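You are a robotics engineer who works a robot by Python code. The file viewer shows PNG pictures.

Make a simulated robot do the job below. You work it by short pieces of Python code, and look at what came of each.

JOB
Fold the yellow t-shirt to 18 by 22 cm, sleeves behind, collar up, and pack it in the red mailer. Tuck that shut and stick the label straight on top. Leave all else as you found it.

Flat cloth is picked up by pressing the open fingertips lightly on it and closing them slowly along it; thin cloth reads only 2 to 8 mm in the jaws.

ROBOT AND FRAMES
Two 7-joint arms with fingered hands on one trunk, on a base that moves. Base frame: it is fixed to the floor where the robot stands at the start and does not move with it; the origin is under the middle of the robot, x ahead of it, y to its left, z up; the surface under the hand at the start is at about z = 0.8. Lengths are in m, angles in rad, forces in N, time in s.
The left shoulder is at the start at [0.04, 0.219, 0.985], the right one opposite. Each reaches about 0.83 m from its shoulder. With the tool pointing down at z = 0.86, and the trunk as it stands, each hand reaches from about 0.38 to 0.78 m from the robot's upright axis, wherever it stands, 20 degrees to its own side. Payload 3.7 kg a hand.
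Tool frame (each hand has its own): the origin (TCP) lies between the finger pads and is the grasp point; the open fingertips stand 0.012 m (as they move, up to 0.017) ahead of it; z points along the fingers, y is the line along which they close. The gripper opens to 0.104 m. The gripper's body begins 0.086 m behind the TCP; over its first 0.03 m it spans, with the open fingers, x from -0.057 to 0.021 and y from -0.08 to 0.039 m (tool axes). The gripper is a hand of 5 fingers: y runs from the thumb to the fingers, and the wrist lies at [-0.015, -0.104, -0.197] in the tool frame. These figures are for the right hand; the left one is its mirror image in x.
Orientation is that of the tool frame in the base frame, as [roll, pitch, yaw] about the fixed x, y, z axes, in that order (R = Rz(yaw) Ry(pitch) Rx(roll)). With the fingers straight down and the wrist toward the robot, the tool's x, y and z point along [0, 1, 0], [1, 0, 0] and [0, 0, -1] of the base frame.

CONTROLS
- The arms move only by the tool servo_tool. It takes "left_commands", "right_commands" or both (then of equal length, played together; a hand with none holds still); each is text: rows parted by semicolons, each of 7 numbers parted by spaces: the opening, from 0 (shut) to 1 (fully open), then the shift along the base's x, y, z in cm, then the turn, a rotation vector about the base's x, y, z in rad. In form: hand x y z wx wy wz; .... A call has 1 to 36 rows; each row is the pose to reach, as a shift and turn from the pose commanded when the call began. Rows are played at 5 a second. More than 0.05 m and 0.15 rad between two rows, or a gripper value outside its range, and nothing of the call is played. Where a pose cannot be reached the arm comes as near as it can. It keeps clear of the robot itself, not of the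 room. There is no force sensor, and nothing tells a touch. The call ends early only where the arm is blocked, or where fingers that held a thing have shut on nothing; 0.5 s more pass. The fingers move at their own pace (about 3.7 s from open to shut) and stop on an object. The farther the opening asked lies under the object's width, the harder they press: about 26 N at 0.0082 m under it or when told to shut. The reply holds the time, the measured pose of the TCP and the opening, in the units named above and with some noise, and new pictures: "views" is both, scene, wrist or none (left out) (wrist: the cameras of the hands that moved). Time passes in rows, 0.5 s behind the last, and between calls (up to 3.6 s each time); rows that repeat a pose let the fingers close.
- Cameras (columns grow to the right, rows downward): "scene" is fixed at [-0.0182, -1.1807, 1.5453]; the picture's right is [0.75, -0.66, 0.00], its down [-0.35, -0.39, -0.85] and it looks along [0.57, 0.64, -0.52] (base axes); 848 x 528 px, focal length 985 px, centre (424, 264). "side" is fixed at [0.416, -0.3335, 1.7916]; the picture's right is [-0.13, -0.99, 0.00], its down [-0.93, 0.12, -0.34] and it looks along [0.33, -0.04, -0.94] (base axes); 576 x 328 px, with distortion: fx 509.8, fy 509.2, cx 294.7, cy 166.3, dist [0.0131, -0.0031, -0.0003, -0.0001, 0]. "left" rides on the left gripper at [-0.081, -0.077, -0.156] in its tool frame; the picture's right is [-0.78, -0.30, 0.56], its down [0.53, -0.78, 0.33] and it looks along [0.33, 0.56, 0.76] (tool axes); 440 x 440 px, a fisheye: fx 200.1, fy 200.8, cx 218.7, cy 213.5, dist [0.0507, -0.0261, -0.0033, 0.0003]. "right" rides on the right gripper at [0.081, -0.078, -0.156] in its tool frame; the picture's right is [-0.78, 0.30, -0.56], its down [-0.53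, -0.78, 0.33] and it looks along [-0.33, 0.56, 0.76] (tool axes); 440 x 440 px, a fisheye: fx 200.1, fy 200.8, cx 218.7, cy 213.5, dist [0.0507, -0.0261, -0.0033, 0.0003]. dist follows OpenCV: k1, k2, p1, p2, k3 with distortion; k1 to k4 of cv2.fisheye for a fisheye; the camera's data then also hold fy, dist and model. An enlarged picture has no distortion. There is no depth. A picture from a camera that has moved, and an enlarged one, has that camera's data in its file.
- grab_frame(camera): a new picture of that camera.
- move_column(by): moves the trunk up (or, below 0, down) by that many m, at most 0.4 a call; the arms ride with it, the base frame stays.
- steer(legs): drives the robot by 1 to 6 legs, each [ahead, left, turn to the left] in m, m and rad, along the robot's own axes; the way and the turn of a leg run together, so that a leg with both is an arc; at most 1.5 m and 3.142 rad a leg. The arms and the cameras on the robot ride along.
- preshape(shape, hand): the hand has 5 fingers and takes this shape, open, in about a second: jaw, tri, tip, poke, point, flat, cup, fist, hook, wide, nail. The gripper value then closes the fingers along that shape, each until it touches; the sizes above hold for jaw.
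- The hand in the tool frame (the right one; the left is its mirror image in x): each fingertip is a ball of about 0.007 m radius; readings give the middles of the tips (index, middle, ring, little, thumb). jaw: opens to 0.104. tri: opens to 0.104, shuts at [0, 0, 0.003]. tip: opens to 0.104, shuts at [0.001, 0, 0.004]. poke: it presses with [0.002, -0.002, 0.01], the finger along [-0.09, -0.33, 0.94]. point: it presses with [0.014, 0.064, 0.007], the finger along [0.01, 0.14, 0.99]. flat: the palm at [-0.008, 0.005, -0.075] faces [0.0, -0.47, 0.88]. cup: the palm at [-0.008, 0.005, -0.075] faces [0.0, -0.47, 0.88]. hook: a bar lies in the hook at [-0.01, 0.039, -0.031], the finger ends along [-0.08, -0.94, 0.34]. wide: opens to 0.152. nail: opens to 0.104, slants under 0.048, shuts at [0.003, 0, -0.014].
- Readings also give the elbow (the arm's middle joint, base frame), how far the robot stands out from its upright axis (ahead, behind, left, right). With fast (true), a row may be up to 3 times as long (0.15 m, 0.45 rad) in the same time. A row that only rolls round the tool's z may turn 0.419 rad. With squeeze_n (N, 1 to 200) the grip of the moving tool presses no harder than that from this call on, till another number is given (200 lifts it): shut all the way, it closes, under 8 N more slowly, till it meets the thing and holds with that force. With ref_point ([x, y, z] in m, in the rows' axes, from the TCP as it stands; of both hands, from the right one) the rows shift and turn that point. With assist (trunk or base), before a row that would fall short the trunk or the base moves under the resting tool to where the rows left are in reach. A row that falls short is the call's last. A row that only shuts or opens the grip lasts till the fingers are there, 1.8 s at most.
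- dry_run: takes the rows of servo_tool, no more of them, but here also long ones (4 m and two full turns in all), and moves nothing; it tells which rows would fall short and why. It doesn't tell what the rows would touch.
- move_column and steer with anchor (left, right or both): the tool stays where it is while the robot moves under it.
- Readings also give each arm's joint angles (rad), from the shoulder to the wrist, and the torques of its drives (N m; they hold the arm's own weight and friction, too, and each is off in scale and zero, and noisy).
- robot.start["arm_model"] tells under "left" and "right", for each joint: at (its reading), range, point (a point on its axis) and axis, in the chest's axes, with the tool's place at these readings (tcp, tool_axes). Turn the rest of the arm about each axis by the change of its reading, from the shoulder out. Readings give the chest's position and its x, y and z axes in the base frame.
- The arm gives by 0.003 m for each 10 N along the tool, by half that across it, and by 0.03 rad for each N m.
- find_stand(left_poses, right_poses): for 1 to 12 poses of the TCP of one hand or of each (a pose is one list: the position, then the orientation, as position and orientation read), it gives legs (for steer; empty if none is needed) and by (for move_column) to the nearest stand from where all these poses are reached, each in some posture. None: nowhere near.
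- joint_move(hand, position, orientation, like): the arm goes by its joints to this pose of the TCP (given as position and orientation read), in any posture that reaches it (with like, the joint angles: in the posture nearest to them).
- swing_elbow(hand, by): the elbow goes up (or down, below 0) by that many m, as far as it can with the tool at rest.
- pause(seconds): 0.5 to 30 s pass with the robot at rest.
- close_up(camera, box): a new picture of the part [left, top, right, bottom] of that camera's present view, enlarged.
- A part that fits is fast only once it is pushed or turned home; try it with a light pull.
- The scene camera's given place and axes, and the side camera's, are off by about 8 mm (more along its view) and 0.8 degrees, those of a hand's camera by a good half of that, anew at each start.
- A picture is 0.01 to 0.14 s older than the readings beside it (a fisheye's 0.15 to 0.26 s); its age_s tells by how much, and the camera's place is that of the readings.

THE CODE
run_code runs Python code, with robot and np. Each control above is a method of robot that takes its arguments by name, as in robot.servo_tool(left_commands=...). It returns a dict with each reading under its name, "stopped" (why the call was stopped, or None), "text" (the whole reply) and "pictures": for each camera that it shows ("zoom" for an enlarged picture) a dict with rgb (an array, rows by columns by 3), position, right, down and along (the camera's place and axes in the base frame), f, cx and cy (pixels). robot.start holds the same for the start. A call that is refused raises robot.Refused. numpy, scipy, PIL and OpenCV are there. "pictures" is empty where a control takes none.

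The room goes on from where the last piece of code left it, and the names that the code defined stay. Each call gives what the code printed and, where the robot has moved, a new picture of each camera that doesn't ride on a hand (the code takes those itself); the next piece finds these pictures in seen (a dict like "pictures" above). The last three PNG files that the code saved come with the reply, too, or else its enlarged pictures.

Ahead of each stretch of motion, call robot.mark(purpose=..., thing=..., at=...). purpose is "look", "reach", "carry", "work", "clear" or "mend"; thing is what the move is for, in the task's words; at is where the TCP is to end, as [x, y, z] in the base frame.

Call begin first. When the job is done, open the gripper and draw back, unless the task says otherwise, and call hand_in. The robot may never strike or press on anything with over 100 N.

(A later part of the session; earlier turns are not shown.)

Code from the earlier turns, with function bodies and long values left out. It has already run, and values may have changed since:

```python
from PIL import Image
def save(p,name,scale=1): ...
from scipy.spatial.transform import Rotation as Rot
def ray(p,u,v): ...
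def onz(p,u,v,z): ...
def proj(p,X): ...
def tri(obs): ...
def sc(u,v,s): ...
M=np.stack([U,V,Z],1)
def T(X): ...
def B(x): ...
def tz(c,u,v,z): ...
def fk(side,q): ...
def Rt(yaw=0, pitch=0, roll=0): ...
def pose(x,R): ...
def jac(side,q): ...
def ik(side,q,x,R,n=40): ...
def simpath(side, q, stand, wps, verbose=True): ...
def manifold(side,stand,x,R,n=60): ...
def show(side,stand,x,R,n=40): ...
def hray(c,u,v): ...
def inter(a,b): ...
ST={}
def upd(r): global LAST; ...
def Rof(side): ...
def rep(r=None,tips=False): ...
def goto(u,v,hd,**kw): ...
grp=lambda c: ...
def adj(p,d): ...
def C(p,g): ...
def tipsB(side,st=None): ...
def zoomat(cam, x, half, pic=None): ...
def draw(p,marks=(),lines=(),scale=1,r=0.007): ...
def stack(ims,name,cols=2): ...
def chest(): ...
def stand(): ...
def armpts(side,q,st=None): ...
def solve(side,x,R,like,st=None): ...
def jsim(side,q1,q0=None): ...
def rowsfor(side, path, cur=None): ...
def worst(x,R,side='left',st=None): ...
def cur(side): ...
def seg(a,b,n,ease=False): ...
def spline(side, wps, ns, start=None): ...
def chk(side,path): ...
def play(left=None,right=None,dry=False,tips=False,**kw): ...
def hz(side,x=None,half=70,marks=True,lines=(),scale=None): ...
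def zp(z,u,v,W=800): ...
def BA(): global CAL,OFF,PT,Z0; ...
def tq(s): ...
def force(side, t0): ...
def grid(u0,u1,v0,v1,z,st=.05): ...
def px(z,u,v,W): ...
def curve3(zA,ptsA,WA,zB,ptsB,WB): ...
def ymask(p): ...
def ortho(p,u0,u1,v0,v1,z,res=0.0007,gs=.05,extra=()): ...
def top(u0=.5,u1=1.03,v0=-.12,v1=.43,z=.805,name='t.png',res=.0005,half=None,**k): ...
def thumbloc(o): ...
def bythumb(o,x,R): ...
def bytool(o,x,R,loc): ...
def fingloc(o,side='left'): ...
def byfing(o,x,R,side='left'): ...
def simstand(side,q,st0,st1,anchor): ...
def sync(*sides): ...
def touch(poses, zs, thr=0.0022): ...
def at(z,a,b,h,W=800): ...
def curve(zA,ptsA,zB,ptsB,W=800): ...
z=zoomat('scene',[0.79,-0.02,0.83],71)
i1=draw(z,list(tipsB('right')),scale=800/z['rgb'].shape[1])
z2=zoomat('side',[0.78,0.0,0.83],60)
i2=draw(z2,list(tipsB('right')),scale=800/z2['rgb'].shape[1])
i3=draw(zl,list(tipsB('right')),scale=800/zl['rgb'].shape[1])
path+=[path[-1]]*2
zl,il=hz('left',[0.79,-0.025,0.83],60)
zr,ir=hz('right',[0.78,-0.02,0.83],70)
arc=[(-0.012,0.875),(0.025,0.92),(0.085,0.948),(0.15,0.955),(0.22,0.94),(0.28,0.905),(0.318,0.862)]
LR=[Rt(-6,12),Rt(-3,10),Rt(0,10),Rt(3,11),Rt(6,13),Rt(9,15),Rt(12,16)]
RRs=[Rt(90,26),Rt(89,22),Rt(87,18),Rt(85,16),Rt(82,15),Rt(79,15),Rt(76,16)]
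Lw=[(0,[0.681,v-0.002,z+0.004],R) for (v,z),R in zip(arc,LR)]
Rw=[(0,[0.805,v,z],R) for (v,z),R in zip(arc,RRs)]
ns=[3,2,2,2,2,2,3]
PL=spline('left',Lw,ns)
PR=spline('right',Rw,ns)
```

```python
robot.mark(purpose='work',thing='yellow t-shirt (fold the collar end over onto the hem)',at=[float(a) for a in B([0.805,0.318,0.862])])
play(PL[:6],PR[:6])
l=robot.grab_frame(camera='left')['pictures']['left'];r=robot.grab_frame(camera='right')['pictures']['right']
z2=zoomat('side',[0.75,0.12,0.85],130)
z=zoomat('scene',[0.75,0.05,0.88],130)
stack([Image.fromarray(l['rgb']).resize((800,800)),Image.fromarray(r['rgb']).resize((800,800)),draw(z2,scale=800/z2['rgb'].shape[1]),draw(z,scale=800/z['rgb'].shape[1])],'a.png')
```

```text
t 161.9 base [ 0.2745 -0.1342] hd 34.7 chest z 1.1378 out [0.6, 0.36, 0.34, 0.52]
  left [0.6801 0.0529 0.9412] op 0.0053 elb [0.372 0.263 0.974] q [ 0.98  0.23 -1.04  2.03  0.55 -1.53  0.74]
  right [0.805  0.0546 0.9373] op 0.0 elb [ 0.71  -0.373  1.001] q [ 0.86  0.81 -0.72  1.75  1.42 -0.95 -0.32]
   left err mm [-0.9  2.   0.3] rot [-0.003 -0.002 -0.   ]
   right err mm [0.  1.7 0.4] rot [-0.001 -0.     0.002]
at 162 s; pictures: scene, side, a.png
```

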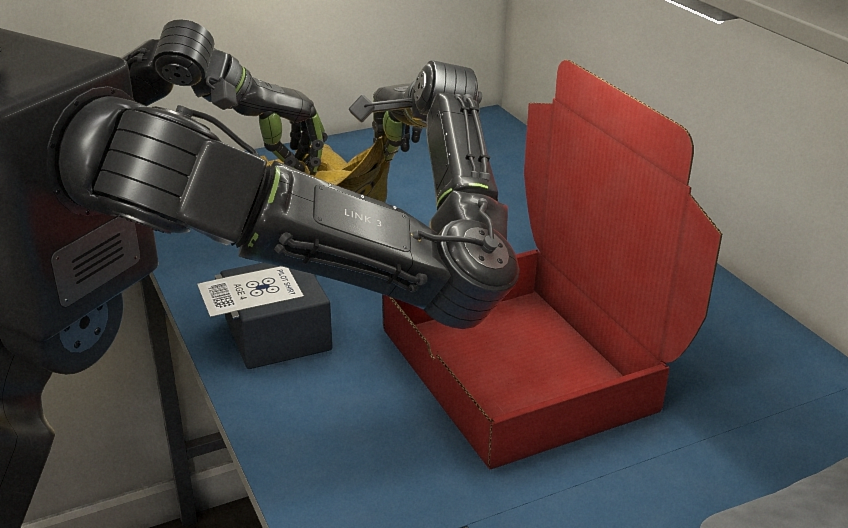

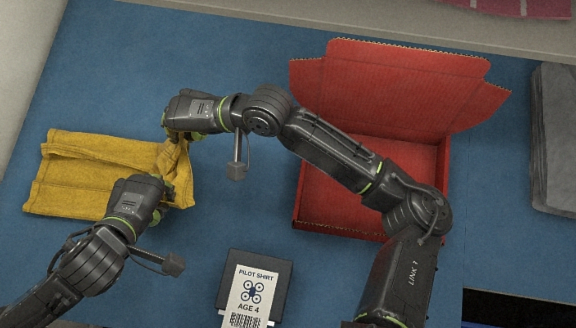

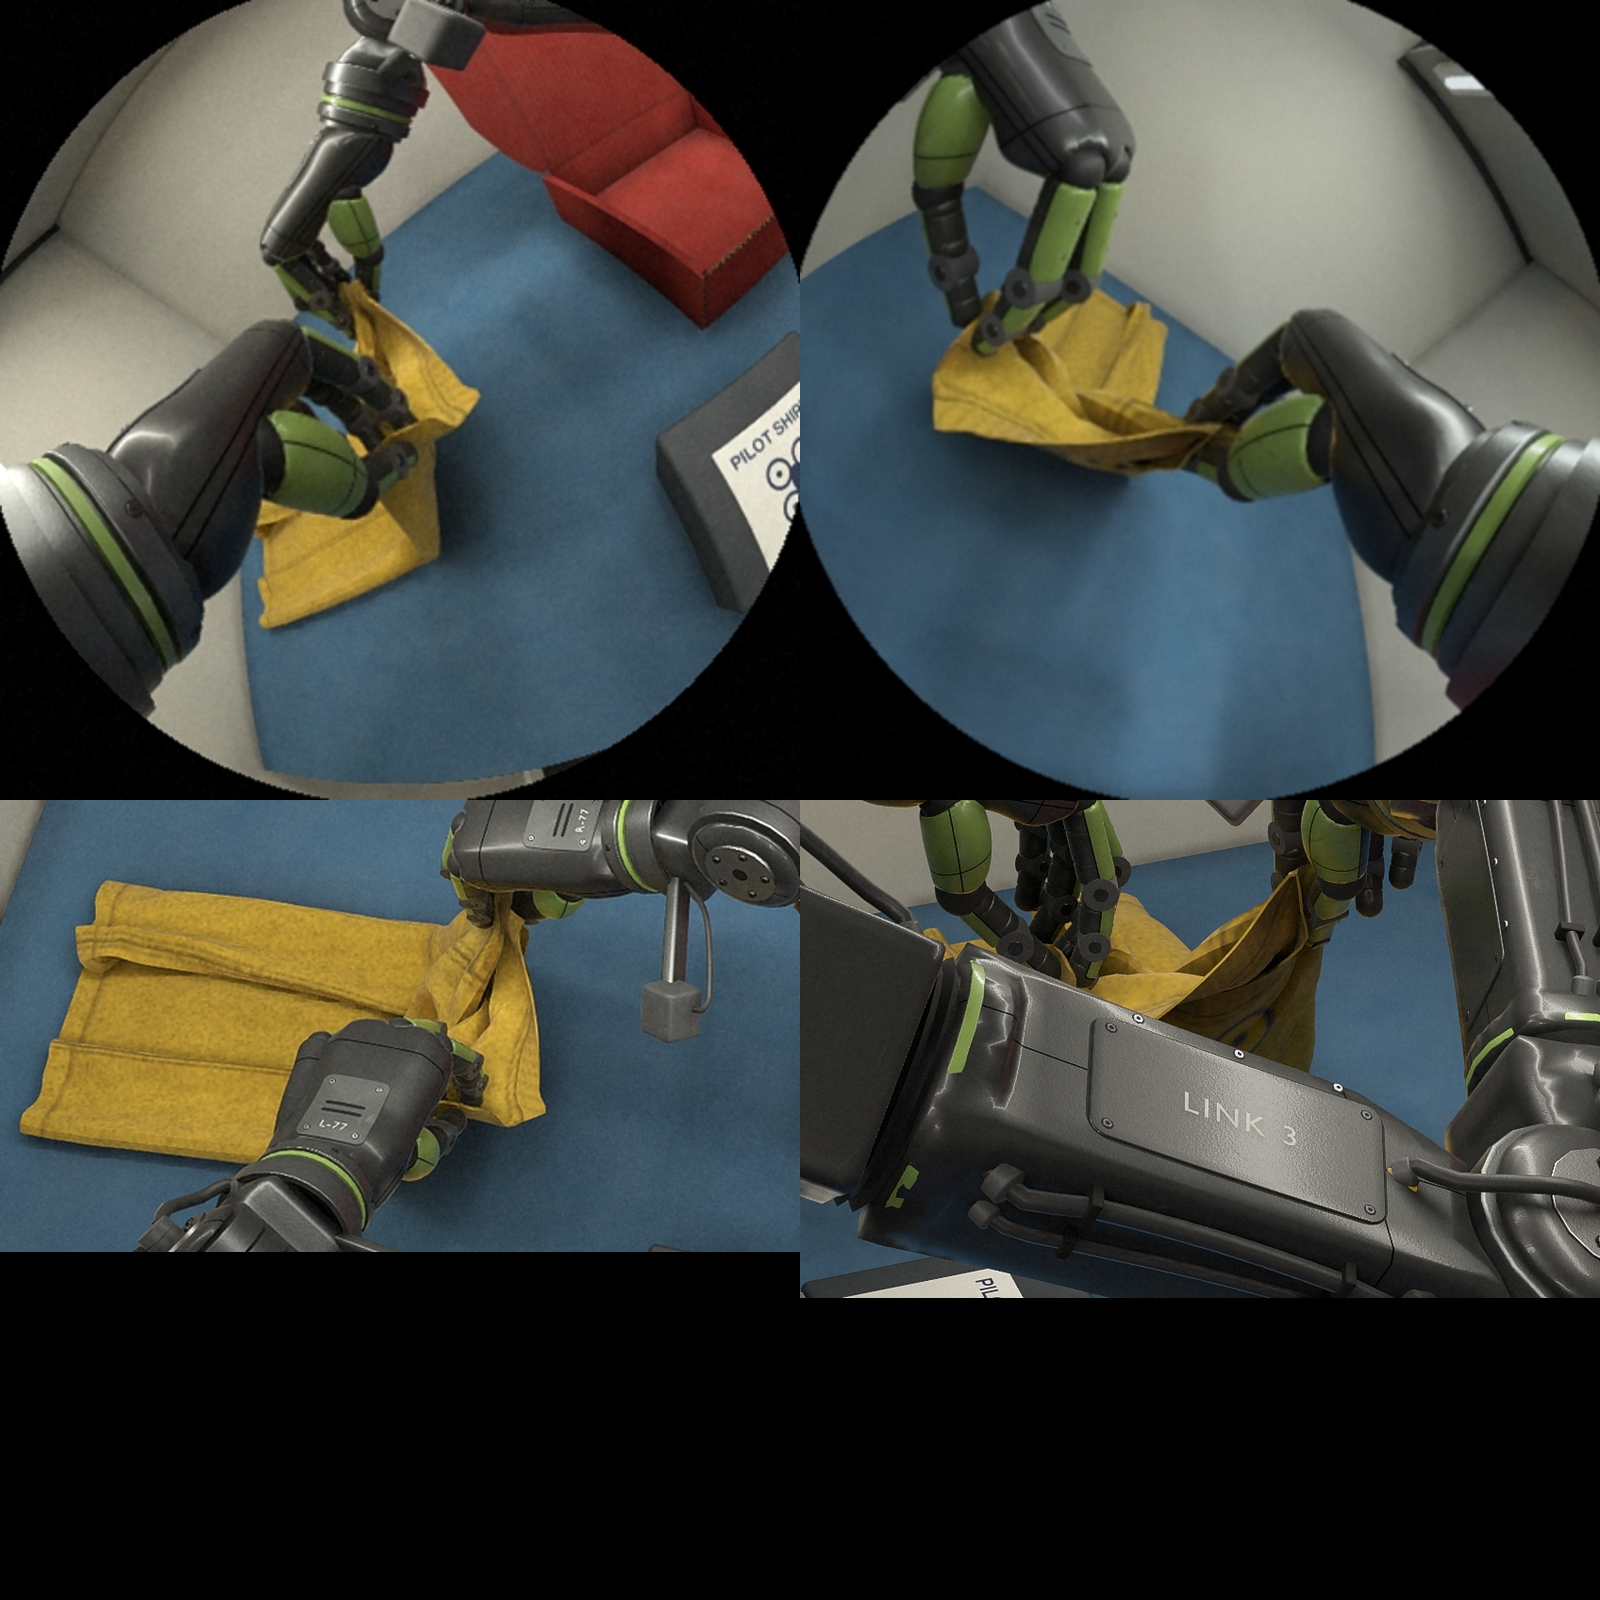

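```python
arc2=[(0.15,0.955),(0.22,0.94),(0.275,0.905),(0.305,0.868)]
LR=[Rt(3,11,-3),Rt(6,13,-7),Rt(9,15,-10),Rt(11,16,-12)];RRs=[Rt(85,16),Rt(82,13),Rt(79,12),Rt(77,12)]
Lw=[(0,[0.68,v-0.002,z+0.004],R) for (v,z),R in zip(arc2,LR)];Rw=[(0,[0.806,v,z],R) for (v,z),R in zip(arc2,RRs)]
simpath('left',np.array(ST['left_joint angles']),stand(),[w[1:] for w in Lw]);simpath('right',np.array(ST['right_joint angles']),stand(),[w[1:] for w in Rw])
ns=[3,2,2,3]
play(spline('left',Lw,ns),spline('right',Rw,ns))
l=robot.grab_frame(camera='left')['pictures']['left'];r=robot.grab_frame(camera='right')['pictures']['right']
stack([Image.fromarray(l['rgb']).resize((800,800)),Image.fromarray(r['rgb']).resize((800,800))],'a.png')
top(0.6,0.9,0.05,0.45,0.812)
```

```text
left [0.68 0.15 0.96] err 0.000 0.00 elb [0.33 0.31 0.98] maxv 0.31 wr [0.54 0.17 1.13] [ 1.   0.4 -0.9  2.   0.7 -1.4  0.6]
left [0.68 0.22 0.94] err 0.000 0.00 elb [0.28 0.33 0.98] maxv 0.33 wr [0.53 0.24 1.11] [ 0.9  0.5 -0.8  1.9  0.8 -1.2  0.5]
left [0.68 0.27 0.91] err 0.000 0.00 elb [0.25 0.33 0.97] maxv 0.33 wr [0.52 0.3  1.07] [ 0.8  0.6 -0.7  1.8  0.9 -1.   0.4]
left [0.68 0.3  0.87] err 0.000 0.00 elb [0.23 0.33 0.96] maxv 0.33 wr [0.52 0.33 1.03] [ 0.8  0.6 -0.7  1.7  0.9 -0.9  0.3]
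right [0.81 0.15 0.96] err 0.000 0.00 elb [ 0.72 -0.27  1.02] maxv -0.27 wr [ 0.81 -0.01  1.12] [ 1.1  0.5 -0.8  1.5  1.2 -1.  -0.2]
right [0.81 0.22 0.94] err 0.000 0.00 elb [ 0.71 -0.2   1.03] maxv -0.20 wr [0.8  0.07 1.11] [ 1.2  0.3 -0.9  1.2  1.1 -1.  -0.1]
right [0.81 0.28 0.9 ] err 0.000 0.00 elb [ 0.69 -0.14  1.03] maxv -0.14 wr [0.79 0.13 1.08] [ 1.2  0.1 -1.   1.   1.1 -0.9 -0.1]
right [0.81 0.3  0.87] err 0.000 0.00 elb [ 0.67 -0.1   1.03] maxv -0.10 wr [0.79 0.16 1.04] [ 1.2 -0.  -1.   0.7  1.  -0.8 -0.2]
t 165.2 base [ 0.2745 -0.1342] hd 34.7 chest z 1.1375 out [0.74, 0.36, 0.49, 0.28]
  left [0.6791 0.305  0.8723] op 0.0048 elb [0.231 0.324 0.959] q [ 0.74  0.67 -0.72  1.68  0.94 -0.9   0.28]
  right [0.8061 0.3067 0.8681] op 0.0 elb [ 0.668 -0.108  1.031] q [ 1.19 -0.01 -0.98  0.74  1.02 -0.79 -0.19]
   left err mm [-0.9  2.   0.3] rot [-0.005 -0.001 -0.002]
   right err mm [0.1 1.7 0.1] rot [ 0.004  0.001 -0.001]
at 165 s; pictures: scene, side, a.png, t.png
```

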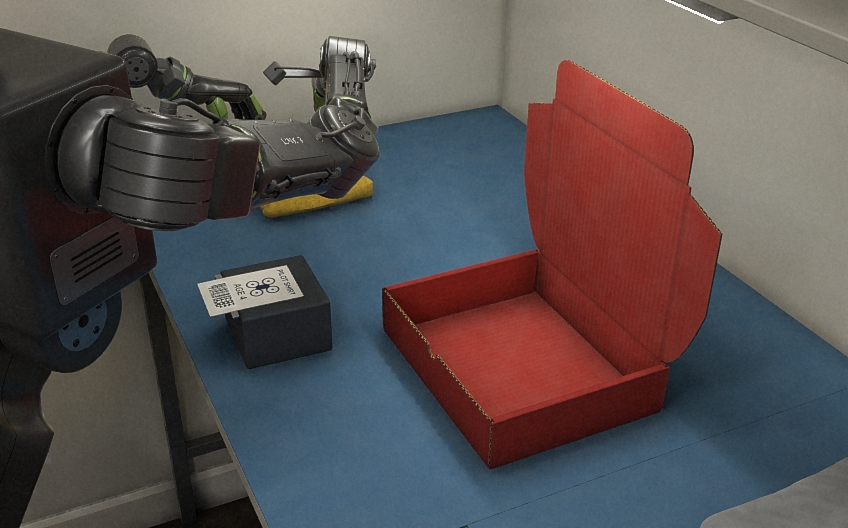

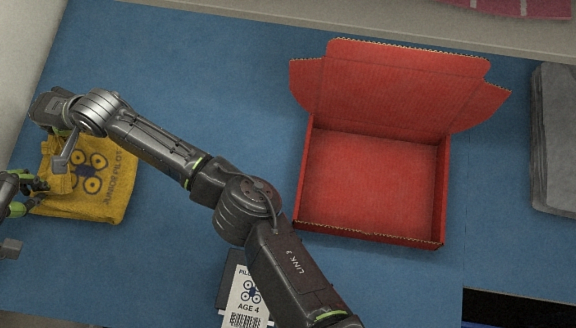

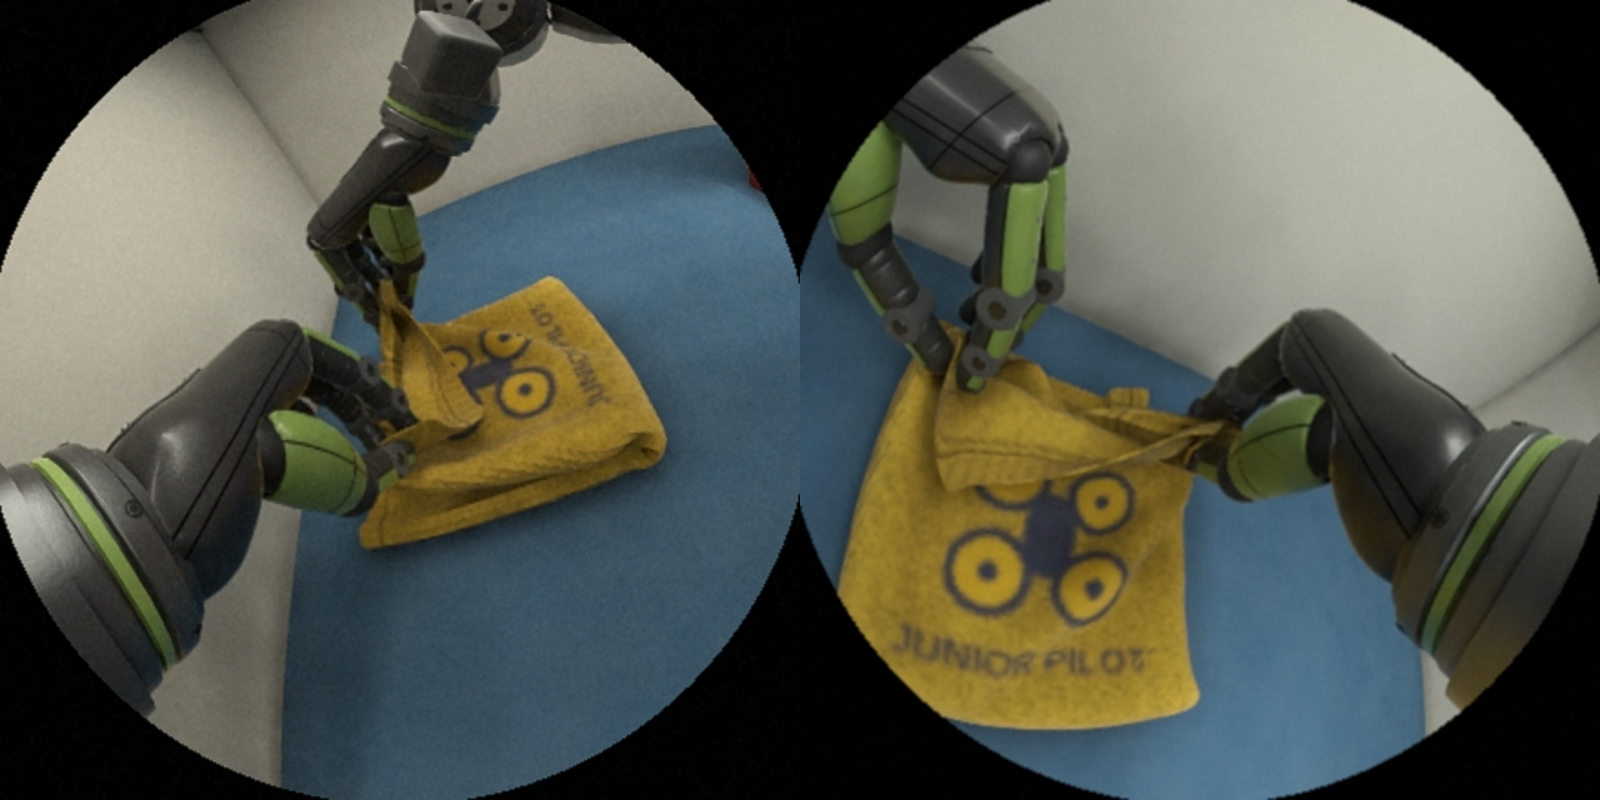

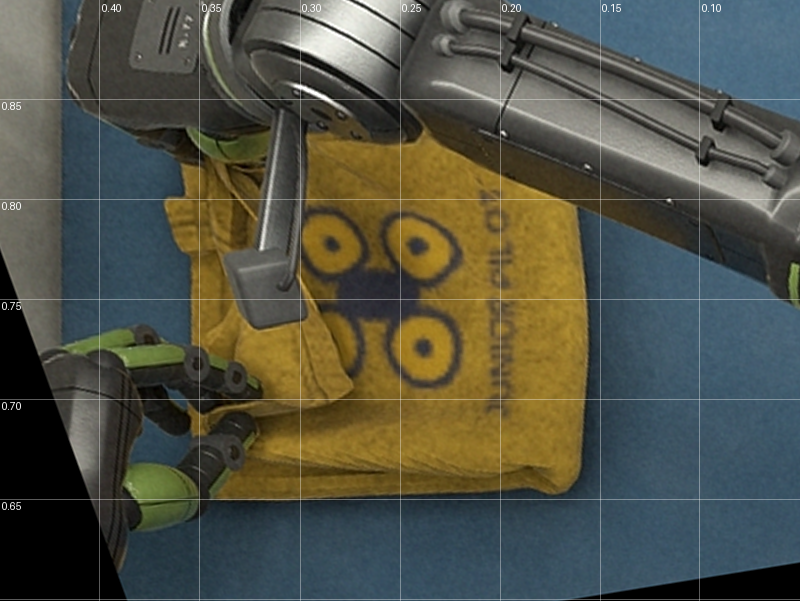

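```python
R1=Rt(11,16,-14)
Lw=[(0,[0.674,0.312,0.848],R1),(0.22,[0.672,0.316,0.848],R1),(0.3,[0.668,0.318,0.875],R1),(0.3,[0.66,0.295,0.925],Rt(9,14,-6))]
Rw=[(0,[0.808,0.314,0.848],Rt(78,16))]
simpath('left',np.array(ST['left_joint angles']),stand(),[w[1:] for w in Lw])
pl=spline('left',Lw,[3,4,2,3]);pr=spline('right',Rw,[3])
robot.mark(purpose='clear',thing='yellow t-shirt (near shoulder)',at=[float(a) for a in B(Lw[-1][1])])
play(pl,pr)
zl,il=hz('left',[0.74,0.31,0.83],100,marks=False);zr,ir=hz('right',[0.74,0.31,0.83],120,marks=False)
stack([il,ir],'a.png')
top(0.6,0.9,0.05,0.45,0.815)
```

```text
left [0.67 0.31 0.85] err 0.000 0.00 elb [0.22 0.32 0.95] maxv 0.33 wr [0.51 0.34 1.  ] [ 0.7  0.7 -0.7  1.6  1.  -0.8  0.2]
left [0.67 0.32 0.85] err 0.000 0.00 elb [0.22 0.33 0.95] maxv 0.33 wr [0.51 0.35 1.  ] [ 0.7  0.7 -0.7  1.6  1.  -0.8  0.2]
left [0.67 0.32 0.88] err 0.000 0.00 elb [0.22 0.33 0.96] maxv 0.33 wr [0.51 0.35 1.03] [ 0.7  0.7 -0.7  1.7  1.  -0.9  0.2]
left [0.66 0.3  0.92] err 0.000 0.00 elb [0.24 0.34 0.98] maxv 0.34 wr [0.51 0.31 1.09] [ 0.9  0.7 -0.7  1.8  0.9 -1.1  0.4]
t 168.7 base [ 0.2745 -0.1342] hd 34.7 chest z 1.137 out [0.74, 0.36, 0.5, 0.28]
  left [0.6592 0.2969 0.9257] op 0.0314 elb [0.233 0.339 0.983] q [ 0.84  0.71 -0.72  1.84  0.89 -1.1   0.38]
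  right [0.808  0.3158 0.8477] op 0.0 elb [ 0.664 -0.106  1.023] q [ 1.17 -0.02 -1.01  0.67  1.11 -0.67 -0.29]
   left err mm [-0.8  1.9  0.7] rot [ 0.    -0.005  0.002]
   right err mm [ 0.   1.8 -0.3] rot [-0.004 -0.    -0.002]
at 169 s; pictures: scene, side, a.png, t.png
```

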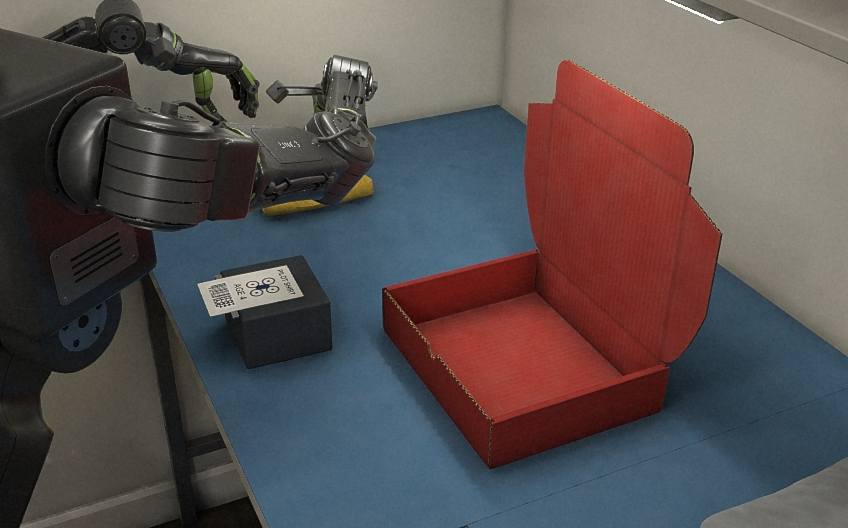

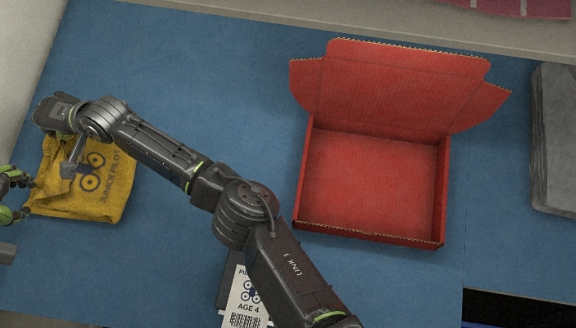

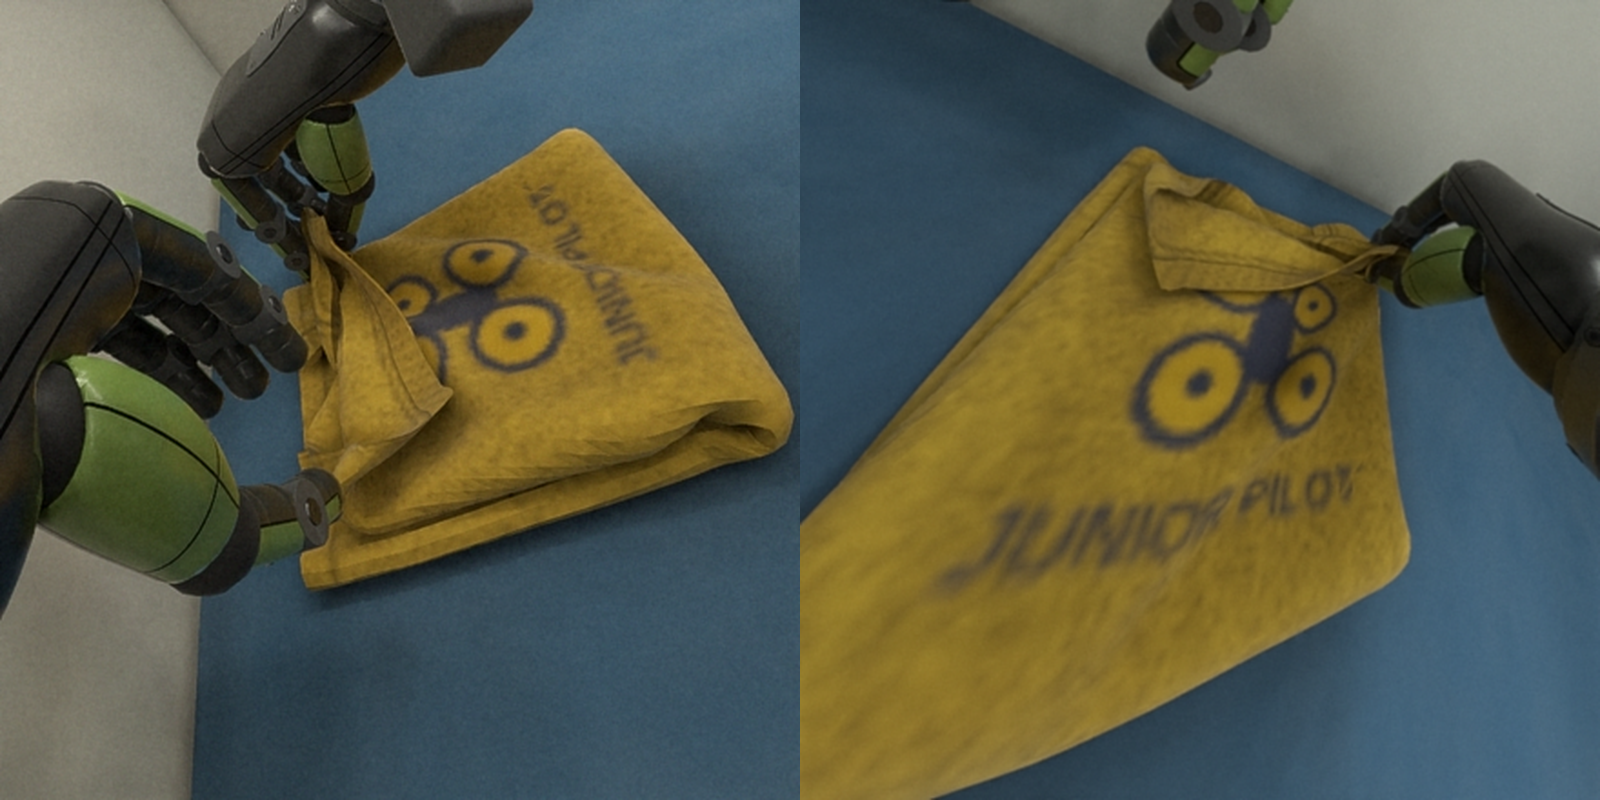

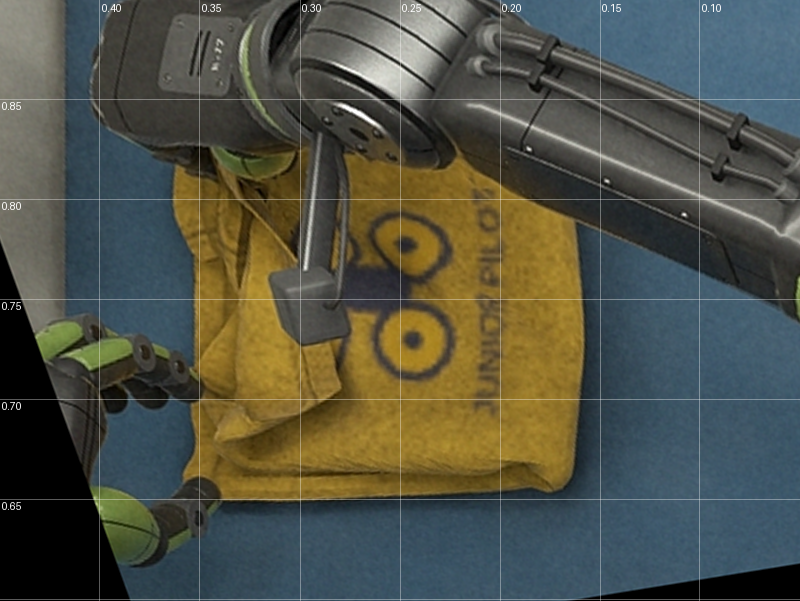

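```python
def t2(a,b,W=800):
    X,e=tri([(zl,*px(zl,*a,W)),(zr,*px(zr,*b,W))]);return T(X),e
for n,a,b in [('c near low',(515,330),(398,383)),('c far low',(482,257),(500,383)),('c far up',(412,297),(514,302)),('collar tip near',(452,388),(360,290)),('shoulder near',(372,455),(346,190)),('J',(652,355),(145,585)),('T',(533,188),(570,468)),('hem near',(305,588),(345,148))]:
    print(n,*t2(a,b))
```

```text
c near low [0.7211 0.2358 0.8428] [0.0012, 0.0012]
c far low [0.7584 0.2375 0.851 ] [0.0011, 0.0011]
c far up [0.7634 0.277  0.8416] [0.0011, 0.0011]
collar tip near [0.6966 0.2631 0.8545] [0.0022, 0.0022]
shoulder near [0.6759 0.2978 0.8618] [0.0015, 0.0015]
J [0.687  0.1955 0.8473] [0.0014, 0.0014]
T [0.8149 0.2069 0.8239] [0.0002, 0.0002]
hem near [0.6523 0.3568 0.8192] [0.0002, 0.0002]
at 169 s; pictures: none, as the robot has not moved
```

```python
Lw=[(0.3,[0.67,0.29,1.0],Rt(8,24,-3)),(0.3,[0.68,0.27,1.09],Rt(6,36,0))]
ql=simpath('left',np.array(ST['left_joint angles']),stand(),[w[1:] for w in Lw])
o,x,R=cur('right');Th=x+T(R@thumbloc(0));print(Th)
Rw=[bythumb(0.3,Th+[0,0.006,0],Rt(78,24)),bythumb(0.45,[0.795,0.332,0.841],Rt(78,30)),bythumb(0.5,[0.76,0.338,0.842],Rt(78,32)),bythumb(0.5,[0.715,0.345,0.841],Rt(80,33)),bythumb(0.5,[0.70,0.368,0.838],Rt(82,33))]
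qr=np.array(ST['right_joint angles'])
for w in Rw:
    qr=simpath('right',qr,stand(),[w[1:]]);a=armpts('right',qr);print('   cam',np.round(a['cam'],2),'knuckle',np.round(w[1]+T(w[2]@[0,0.066,-0.025]),3),np.round(w[1]+T(w[2]@[-0.05,0.066,-0.025]),3))
print({k:np.round(v,2) for k,v in armpts('left',ql).items()})
```

```text
left [0.67 0.29 1.  ] err 0.000 0.00 elb [0.24 0.35 0.99] maxv 0.35 wr [0.49 0.29 1.14] [ 0.9  0.7 -0.7  1.9  0.8 -1.1  0.4]
left [0.68 0.27 1.09] err 0.000 0.00 elb [0.26 0.35 1.01] maxv 0.35 wr [0.48 0.26 1.19] [ 1.   0.7 -0.6  2.   0.7 -1.1  0.5]
[0.8066 0.3073 0.8429]
right [0.81 0.33 0.86] err 0.000 0.00 elb [ 0.65 -0.1   1.01] maxv -0.10 wr [0.79 0.16 0.99] [ 1.1 -0.  -0.9  0.6  1.2 -0.5 -0.4]
   cam [0.69 0.22 0.97] knuckle [0.821 0.382 0.905] [0.87  0.372 0.905]
right [0.8  0.36 0.86] err 0.000 0.00 elb [ 0.64 -0.09  1.01] maxv -0.09 wr [0.78 0.17 0.98] [ 1.1 -0.1 -0.9  0.6  1.3 -0.4 -0.6]
   cam [0.68 0.23 0.96] knuckle [0.81  0.401 0.914] [0.859 0.39  0.914]
right [0.77 0.36 0.86] err 0.000 0.00 elb [ 0.64 -0.1   0.99] maxv -0.10 wr [0.74 0.17 0.97] [ 1.  -0.1 -1.   0.8  1.  -0.4 -0.3]
   cam [0.65 0.23 0.96] knuckle [0.775 0.406 0.919] [0.823 0.396 0.919]
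right [0.72 0.37 0.86] err 0.000 0.00 elb [ 0.63 -0.11  0.97] maxv -0.11 wr [0.7  0.18 0.97] [ 1.  -0.1 -1.   0.9  0.8 -0.4 -0.1]
   cam [0.6  0.24 0.95] knuckle [0.727 0.413 0.919] [0.776 0.404 0.919]
right [0.7  0.39 0.86] err 0.000 0.00 elb [ 0.62 -0.08  0.99] maxv -0.08 wr [0.69 0.2  0.97] [ 1.  -0.1 -1.   0.8  0.9 -0.3 -0.2]
   cam [0.59 0.25 0.95] knuckle [0.71  0.436 0.916] [0.759 0.429 0.916]
{'tcp': array([0.68, 0.27, 1.09]), 'elb': array([0.26, 0.35, 1.01]), 'wr': array([0.48, 0.26, 1.19]), 'cam': array([0.53, 0.16, 1.17]), 'lit': array([0.71, 0.33, 1.14]), 'th': array([0.63, 0.26, 1.05])}
at 169 s; pictures: none, as the robot has not moved
```

```python
Lw=[(0.3,[0.685,0.28,1.0],Rt(8,24,-3)),(0.3,[0.71,0.26,1.09],Rt(6,36,0))]
Rw=[bythumb(0.26,Th+[0,0.005,0],Rt(78,25)),bythumb(0.42,[0.797,0.332,0.841],Rt(78,32)),bythumb(0.42,[0.76,0.341,0.842],Rt(78,35)),bythumb(0.4,[0.72,0.347,0.841],Rt(78,37)),bythumb(0.36,[0.695,0.357,0.838],Rt(76,38))]
qr=np.array(ST['right_joint angles'])
for w in Rw:
    qr=simpath('right',qr,stand(),[w[1:]]);print('    knuckle',np.round(w[1]+T(w[2]@[0,0.041+0.033*w[0]+0.004,-0.025]),3))
pl=spline('left',Lw,[4,4]);pr=spline('right',Rw,[5,3,3,3,3])
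play(pl,pr,dry=True)
robot.mark(purpose='work',thing='yellow t-shirt (smooth the collar flat)',at=[float(a) for a in B(Rw[-1][1])])
play(pl,pr)
zl,il=hz('left',[0.74,0.30,0.83],70,marks=False);zr,ir=hz('right',[0.73,0.33,0.83],120,marks=False)
stack([il,ir],'a.png')
```

```text
right [0.81 0.33 0.85] err 0.000 0.00 elb [ 0.66 -0.11  1.01] maxv -0.11 wr [0.79 0.15 0.99] [ 1.1 -0.  -0.9  0.7  1.2 -0.5 -0.4]
    knuckle [0.818 0.367 0.9  ]
right [0.8  0.36 0.86] err 0.000 0.00 elb [ 0.64 -0.1   1.  ] maxv -0.10 wr [0.78 0.16 0.97] [ 1.1 -0.1 -0.9  0.6  1.3 -0.4 -0.6]
    knuckle [0.81  0.391 0.912]
right [0.76 0.36 0.86] err 0.000 0.00 elb [ 0.64 -0.11  0.98] maxv -0.10 wr [0.74 0.17 0.96] [ 1.  -0.  -1.   0.8  1.  -0.3 -0.3]
    knuckle [0.772 0.396 0.916]
right [0.72 0.37 0.86] err 0.000 0.00 elb [ 0.62 -0.12  0.95] maxv -0.11 wr [0.7  0.17 0.96] [ 0.9 -0.1 -0.9  1.   0.7 -0.4 -0.1]
    knuckle [0.731 0.398 0.916]
right [0.7  0.38 0.86] err 0.000 0.00 elb [ 0.59 -0.11  0.93] maxv -0.11 wr [0.66 0.17 0.95] [ 0.8 -0.1 -0.8  1.   0.4 -0.4  0. ]
    knuckle [0.707 0.404 0.912]
17 rows {'left': (np.float64(0.025), 0.054), 'right': (np.float64(0.015), 0.041)} ['every row is in reach', 'left fingertips at the last pose, as now bent (base frame): [[0.774, 0.042, 1.1], [0.777, 0.059, 1.1], [0.777, 0.076, 1.104], [0.775, 0.092, 1.114], [0.737, 0.056, 1.073]]'] worst elbow v 0.384
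t 173.0 base [ 0.2745 -0.1342] hd 34.7 chest z 1.1369 out [0.69, 0.36, 0.46, 0.28]
  left [0.7089 0.2623 1.09  ] op 0.0314 elb [0.289 0.339 1.013] q [ 1.04  0.58 -0.67  1.95  0.69 -1.1   0.49]
  right [0.6986 0.3776 0.8566] op 0.0375 elb [ 0.614 -0.115  0.946] q [ 0.88 -0.09 -0.97  1.    0.31 -0.34  0.35]
   left err mm [-1.1  2.3  0. ] rot [-0.003  0.003  0.003]
   right err mm [-1.   1.9 -0.2] rot [ 0.002 -0.001  0.002]
at 173 s; pictures: scene, side, a.png
```

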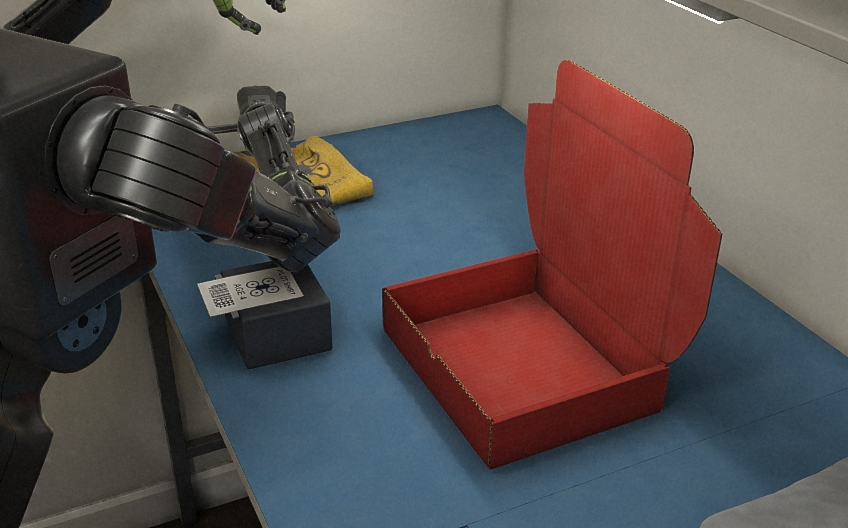

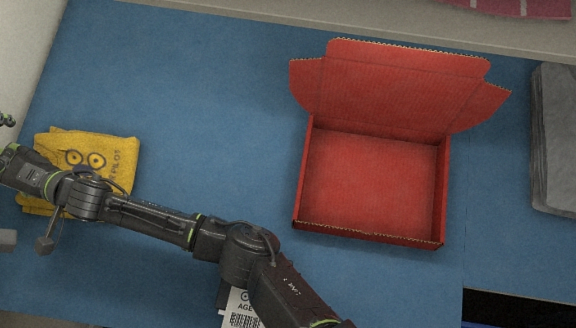

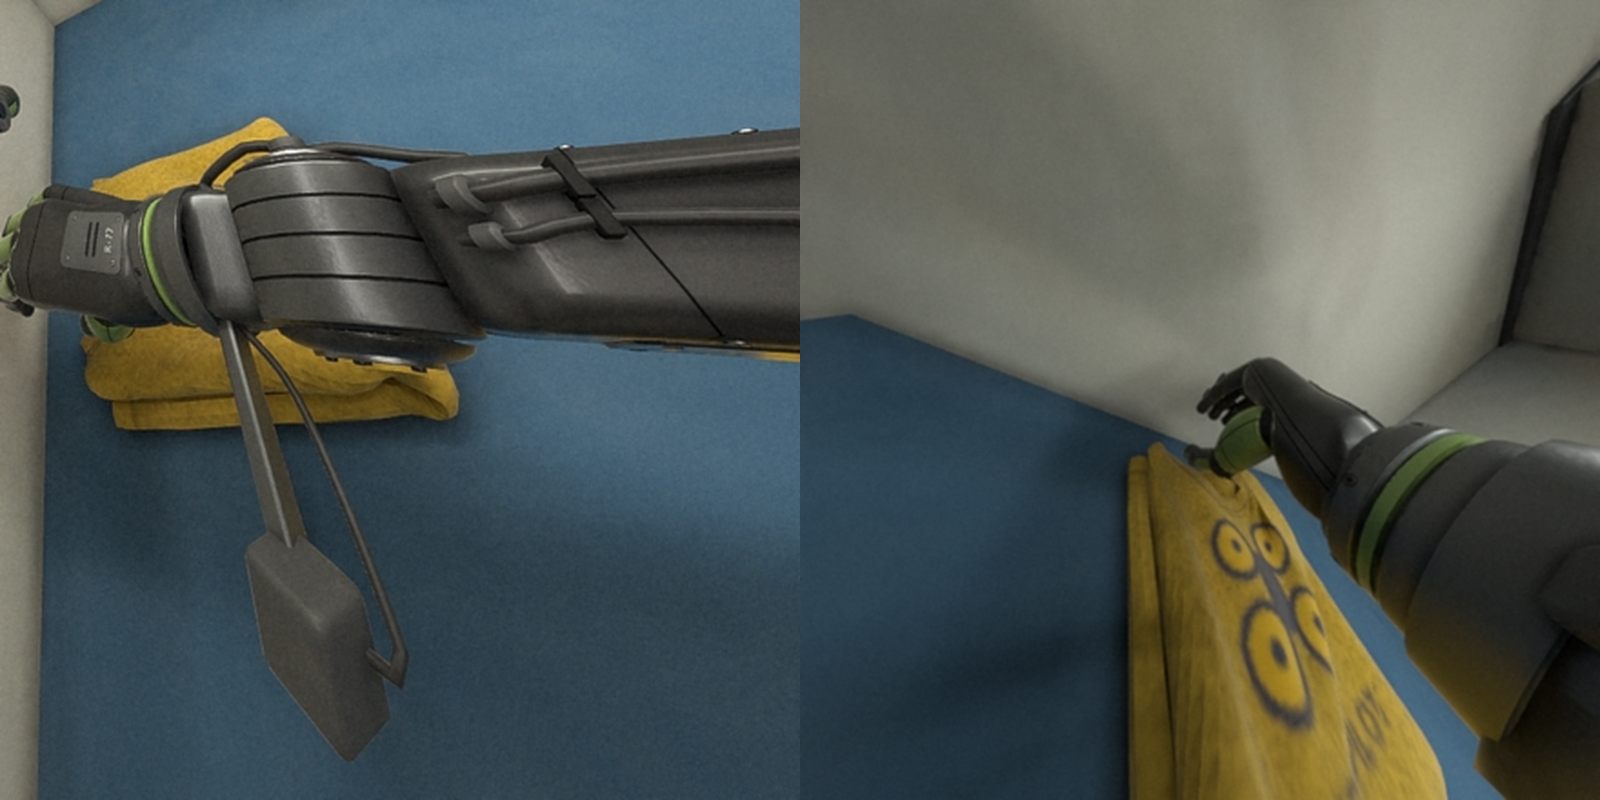

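```python
BOXES={'disp':([0.49,-0.185,0.8],[0.64,-0.062,0.877]),'box':([0.705,-0.452,0.8],[0.935,-0.17,0.868]),'lid':([0.925,-0.495,0.86],[0.94,-0.122,1.147]),'shelf':([0.82,-1.5,1.32],[1.3,0.45,1.4])}
def clear(side,q,st,boxes=None):
    Rc=M@Rot.from_euler('z',st[2],degrees=True).as_matrix();c=B([st[0],st[1],st[3]]);p,R,P=fk(side,q);f=lambda x:T(Rc@x+c)
    sx=1 if side=='right' else -1;S,E,W=f(P[1]),f(P[3]),f(P[5])
    pts=[(S+(E-S)*s,0.06,'up') for s in np.linspace(0,.8,5)]+[(E,0.065,'elb')]+[(E+(W-E)*s,0.048,'fore') for s in np.linspace(.2,1,5)]+[(f(p+R@[sx*.085,-.08,-.16]),0.025,'cam'),(f(p+R@[-sx*.012,-.055,-.13]),0.04,'cuff')]
    o={}
    for n,(lo,hi) in (boxes or BOXES).items():
        d=min((np.linalg.norm(np.maximum(np.maximum(np.array(lo)-x,x-np.array(hi)),0))-r,k) for x,r,k in pts)
        if d[0]<0.05:o[n]=(round(float(d[0]),3),d[1])
    return o
def simc(side,q,st,wps,boxes=None):
    for w in wps:
        q=simpath(side,q,st,[w[-2:]]);c=clear(side,q,st,boxes)
        if c:print('      close:',c)
    return q
qr=np.array(ST['right_joint angles']);ql=np.array(ST['left_joint angles']);st0=stand()
print(clear('right',qr,st0))
pre=[([0.71,0.36,0.91],Rt(80,30)),([0.735,0.25,0.93],Rt(86,26)),([0.745,0.15,0.88],Rt(90,26))]
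drag=[([0.745,0.18,0.82],Rt(90,28)),([0.80,0.05,0.91],Rt(90,25)),([0.818,-0.12,0.94],Rt(90,25)),([0.818,-0.28,0.93],Rt(90,20)),([0.818,-0.42,0.89],Rt(90,10)),([0.818,-0.40,0.84],Rt(90,5))]
q1=simc('right',qr,st0,pre);print('-- no base move');simc('right',q1,st0,drag)
for st1 in [(0.30,-0.20,12,1.137),(0.31,-0.21,10,1.10)]:
    print('--',st1);q2=simstand('right',q1,st0,st1,True);simc('right',q2,st1,pre[-1:]+drag)
    l2=simstand('left',ql,st0,st1,True);print({k:np.round(v,2) for k,v in armpts('left',l2,st1).items()},np.round(l2,2))
z=zoomat('scene',[0.57,-0.12,0.87],90);draw(z,lines=[[(0.608,-0.0885,.876),(0.603,-0.164,.876),(0.489,-0.158,.876),(0.494,-0.082,.876),(0.608,-0.0885,.876)]],scale=1000/z['rgb'].shape[1]).save('a.png')
```

```text
{'disp': (0.004, 'elb')}
right [0.71 0.36 0.91] err 0.000 0.00 elb [ 0.66 -0.12  1.  ] maxv -0.12 wr [0.69 0.17 1.03] [ 1.1  0.  -1.1  1.1  0.7 -0.5  0.3]
right [0.74 0.25 0.93] err 0.000 0.00 elb [ 0.72 -0.22  1.02] maxv -0.15 wr [0.74 0.07 1.06] [ 1.1  0.4 -1.1  1.5  1.  -0.7  0.1]
right [0.74 0.15 0.88] err 0.000 0.00 elb [ 0.72 -0.32  1.  ] maxv -0.25 wr [ 0.76 -0.03  1.01] [ 1.   0.7 -1.2  1.7  1.3 -0.5 -0.2]
-- no base move
right [0.74 0.18 0.82] err 0.000 0.00 elb [ 0.7  -0.29  0.97] maxv -0.29 wr [ 0.76 -0.    0.95] [ 0.9  0.6 -1.2  1.5  1.4 -0.4 -0.4]
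      close: {'box': (0.041, 'elb')}
right [0.8  0.05 0.91] err 0.000 0.00 elb [ 0.71 -0.4   1.04] maxv -0.31 wr [ 0.82 -0.13  1.04] [ 1.   1.  -1.1  1.7  1.7 -0.6 -0.5]
right [ 0.82 -0.12  0.94] err 0.000 0.00 elb [ 0.65 -0.52  1.1 ] maxv -0.43 wr [ 0.83 -0.3   1.07] [ 0.7  1.4 -0.8  1.8  2.4 -0.7 -1.1]
      close: {'lid': (0.044, 'fore')}
right [ 0.82 -0.28  0.93] err 0.000 0.00 elb [ 0.59 -0.56  1.19] maxv -0.53 wr [ 0.83 -0.45  1.08] [ 0.7  1.8 -1.1  1.7  2.8 -0.9 -1.6]
      close: {'lid': (0.044, 'fore')}
right [ 0.82 -0.42  0.89] err 0.000 0.00 elb [ 0.57 -0.57  1.2 ] maxv -0.57 wr [ 0.83 -0.56  1.07] [ 0.7  1.9 -1.3  1.4  2.8 -1.2 -1.9]
right [ 0.82 -0.4   0.84] err 0.000 0.00 elb [ 0.59 -0.56  1.18] maxv -0.56 wr [ 0.83 -0.52  1.03] [ 0.6  1.8 -1.3  1.5  2.7 -1.  -1.8]
      close: {'lid': (0.048, 'fore')}
-- (0.3, -0.2, 12, 1.137)
right [0.74 0.15 0.88] err 0.000 0.00 elb [ 0.65 -0.3   1.  ] maxv -0.30 wr [ 0.76 -0.03  1.01] [ 1.1 -0.1 -1.2  1.1  1.5 -0.6 -0.6]
right [0.74 0.18 0.82] err 0.000 0.00 elb [ 0.62 -0.26  0.98] maxv -0.26 wr [ 0.76 -0.    0.95] [ 1.  -0.2 -1.2  0.8  1.6 -0.6 -1. ]
      close: {'disp': (0.048, 'fore')}
right [0.8  0.05 0.91] err 0.000 0.00 elb [ 0.68 -0.38  1.01] maxv -0.29 wr [ 0.82 -0.13  1.04] [ 1.1  0.2 -1.2  1.2  1.6 -0.8 -0.7]
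right [ 0.82 -0.12  0.94] err 0.000 0.00 elb [ 0.65 -0.52  1.02] maxv -0.41 wr [ 0.83 -0.3   1.07] [ 1.1  0.6 -1.   1.5  1.8 -0.9 -0.8]
      close: {'lid': (0.044, 'fore')}
right [ 0.82 -0.28  0.93] err 0.000 0.00 elb [ 0.6  -0.62  1.04] maxv -0.54 wr [ 0.83 -0.45  1.08] [ 1.   1.  -0.9  1.6  2.  -1.1 -1. ]
      close: {'lid': (0.044, 'fore')}
right [ 0.82 -0.42  0.89] err 0.000 0.00 elb [ 0.56 -0.66  1.06] maxv -0.63 wr [ 0.83 -0.56  1.07] [ 0.9  1.2 -0.9  1.5  2.1 -1.3 -1.2]
right [ 0.82 -0.4   0.84] err 0.000 0.00 elb [ 0.57 -0.65  1.04] maxv -0.65 wr [ 0.83 -0.52  1.03] [ 0.9  1.1 -0.9  1.5  1.9 -1.2 -1.2]
      close: {'lid': (0.048, 'fore')}
{'tcp': array([0.7 , 0.26, 1.09]), 'elb': array([0.22, 0.33, 1.2 ]), 'wr': array([0.5 , 0.26, 1.19]), 'cam': array([0.56, 0.16, 1.17]), 'lit': array([0.74, 0.32, 1.14]), 'th': array([0.65, 0.26, 1.05])} [ 0.43  1.79 -0.37  2.18  0.78 -0.48  1.07]
-- (0.31, -0.21, 10, 1.1)
right [0.74 0.15 0.88] err 0.000 0.00 elb [ 0.66 -0.31  0.99] maxv -0.31 wr [ 0.76 -0.03  1.01] [ 1.2 -0.1 -1.2  1.1  1.5 -0.7 -0.5]
right [0.74 0.18 0.82] err 0.000 0.00 elb [ 0.63 -0.27  0.96] maxv -0.27 wr [ 0.76 -0.    0.95] [ 1.1 -0.3 -1.2  0.8  1.6 -0.6 -0.8]
      close: {'disp': (0.039, 'fore'), 'box': (0.042, 'fore')}
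right [0.8  0.05 0.91] err 0.000 0.00 elb [ 0.68 -0.39  0.99] maxv -0.29 wr [ 0.82 -0.13  1.04] [ 1.2  0.1 -1.2  1.2  1.6 -0.8 -0.6]
right [ 0.82 -0.12  0.94] err 0.000 0.00 elb [ 0.67 -0.53  1.  ] maxv -0.41 wr [ 0.83 -0.3   1.07] [ 1.1  0.6 -1.   1.6  1.8 -1.  -0.7]
      close: {'lid': (0.044, 'fore')}
right [ 0.82 -0.28  0.93] err 0.000 0.00 elb [ 0.61 -0.62  1.01] maxv -0.54 wr [ 0.83 -0.45  1.08] [ 1.   0.9 -0.9  1.6  2.  -1.2 -0.9]
      close: {'lid': (0.044, 'fore')}
right [ 0.82 -0.42  0.89] err 0.000 0.00 elb [ 0.56 -0.67  1.03] maxv -0.64 wr [ 0.83 -0.56  1.07] [ 1.   1.1 -0.9  1.5  2.1 -1.3 -1.1]
right [ 0.82 -0.4   0.84] err 0.000 0.00 elb [ 0.57 -0.66  1.01] maxv -0.66 wr [ 0.83 -0.52  1.03] [ 0.9  1.1 -0.9  1.5  1.9 -1.3 -1.1]
      close: {'lid': (0.048, 'fore')}
{'tcp': array([0.7 , 0.26, 1.09]), 'elb': array([0.21, 0.3 , 1.19]), 'wr': array([0.5 , 0.26, 1.19]), 'cam': array([0.56, 0.16, 1.17]), 'lit': array([0.74, 0.32, 1.14]), 'th': array([0.65, 0.26, 1.05])} [ 0.61  1.93 -0.49  2.16  1.03 -0.41  0.92]
at 173 s; pictures: a.png
```

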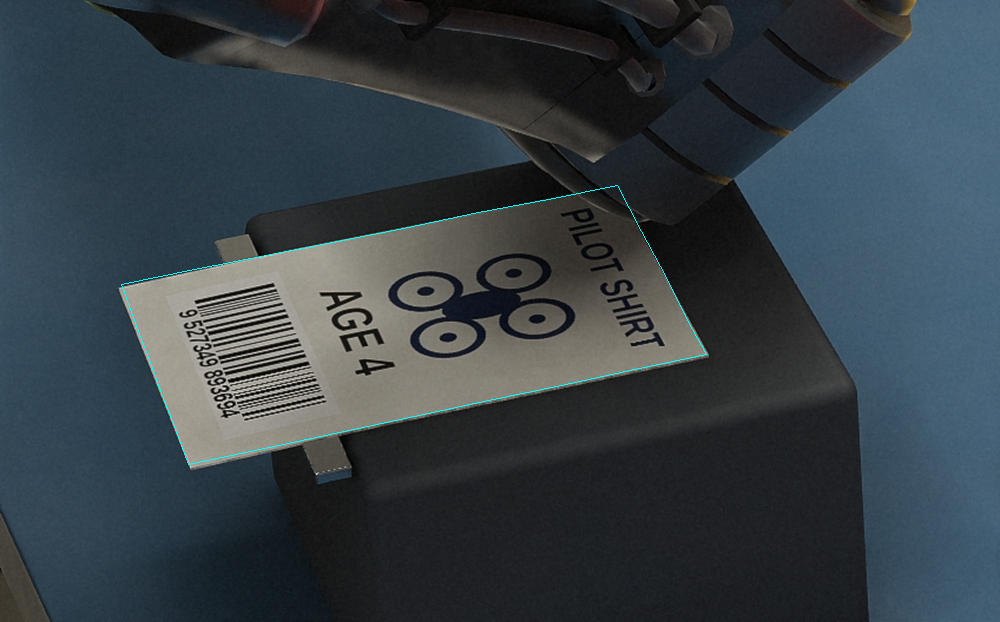

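```python
Rw=[(0.4,[0.712,0.365,0.888],Rt(80,30)),(0.52,[0.74,0.26,0.902],Rt(87,27)),(0.62,[0.745,0.135,0.885],Rt(90,26))]
pr=spline('right',Rw,[3,4,5])
q=np.array(ST['right_joint angles'])
for w in pr:
    q=simpath('right',q,stand(),[w[1:]],verbose=False);print(np.round(armpts('right',q)['elb'],3),clear('right',q,stand()))
robot.mark(purpose='reach',thing='folded t-shirt (its folded edge)',at=[float(a) for a in B([0.745,0.18,0.82])])
play(None,pr)
zl,il=hz('left',[0.74,0.26,0.83],80,marks=False);zr,ir=hz('right',[0.745,0.22,0.83],110)
stack([il,ir],'a.png');zt_=top(0.6,0.9,0.05,0.45,0.815)
```

```text
[ 0.631 -0.114  0.965] {'disp': (0.023, 'elb')}
[ 0.645 -0.114  0.983] {'disp': (0.041, 'elb')}
[ 0.656 -0.115  0.998] {}
[ 0.669 -0.129  1.004] {}
[ 0.686 -0.155  1.005] {}
[ 0.701 -0.186  1.007] {}
[ 0.711 -0.214  1.009] {}
[ 0.716 -0.239  1.008] {}
[ 0.719 -0.264  1.008] {}
[ 0.721 -0.288  1.008] {}
[ 0.721 -0.312  1.01 ] {}
[ 0.719 -0.336  1.011] {}
t 175.9 base [ 0.2745 -0.1342] hd 34.7 chest z 1.1384 out [0.63, 0.36, 0.46, 0.5]
  left [0.7099 0.2607 1.0905] op 0.0314 elb [0.289 0.338 1.014] q [ 1.03  0.59 -0.67  1.95  0.69 -1.1   0.49]
  right [0.7452 0.1353 0.886 ] op 0.0641 elb [ 0.728 -0.338  1.025] q [ 1.06  0.75 -1.27  1.74  1.28 -0.47 -0.09]
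   right err mm [0.2 0.3 1. ] rot [ 0.005 -0.002  0.001]
at 176 s; pictures: scene, side, a.png, t.png
```

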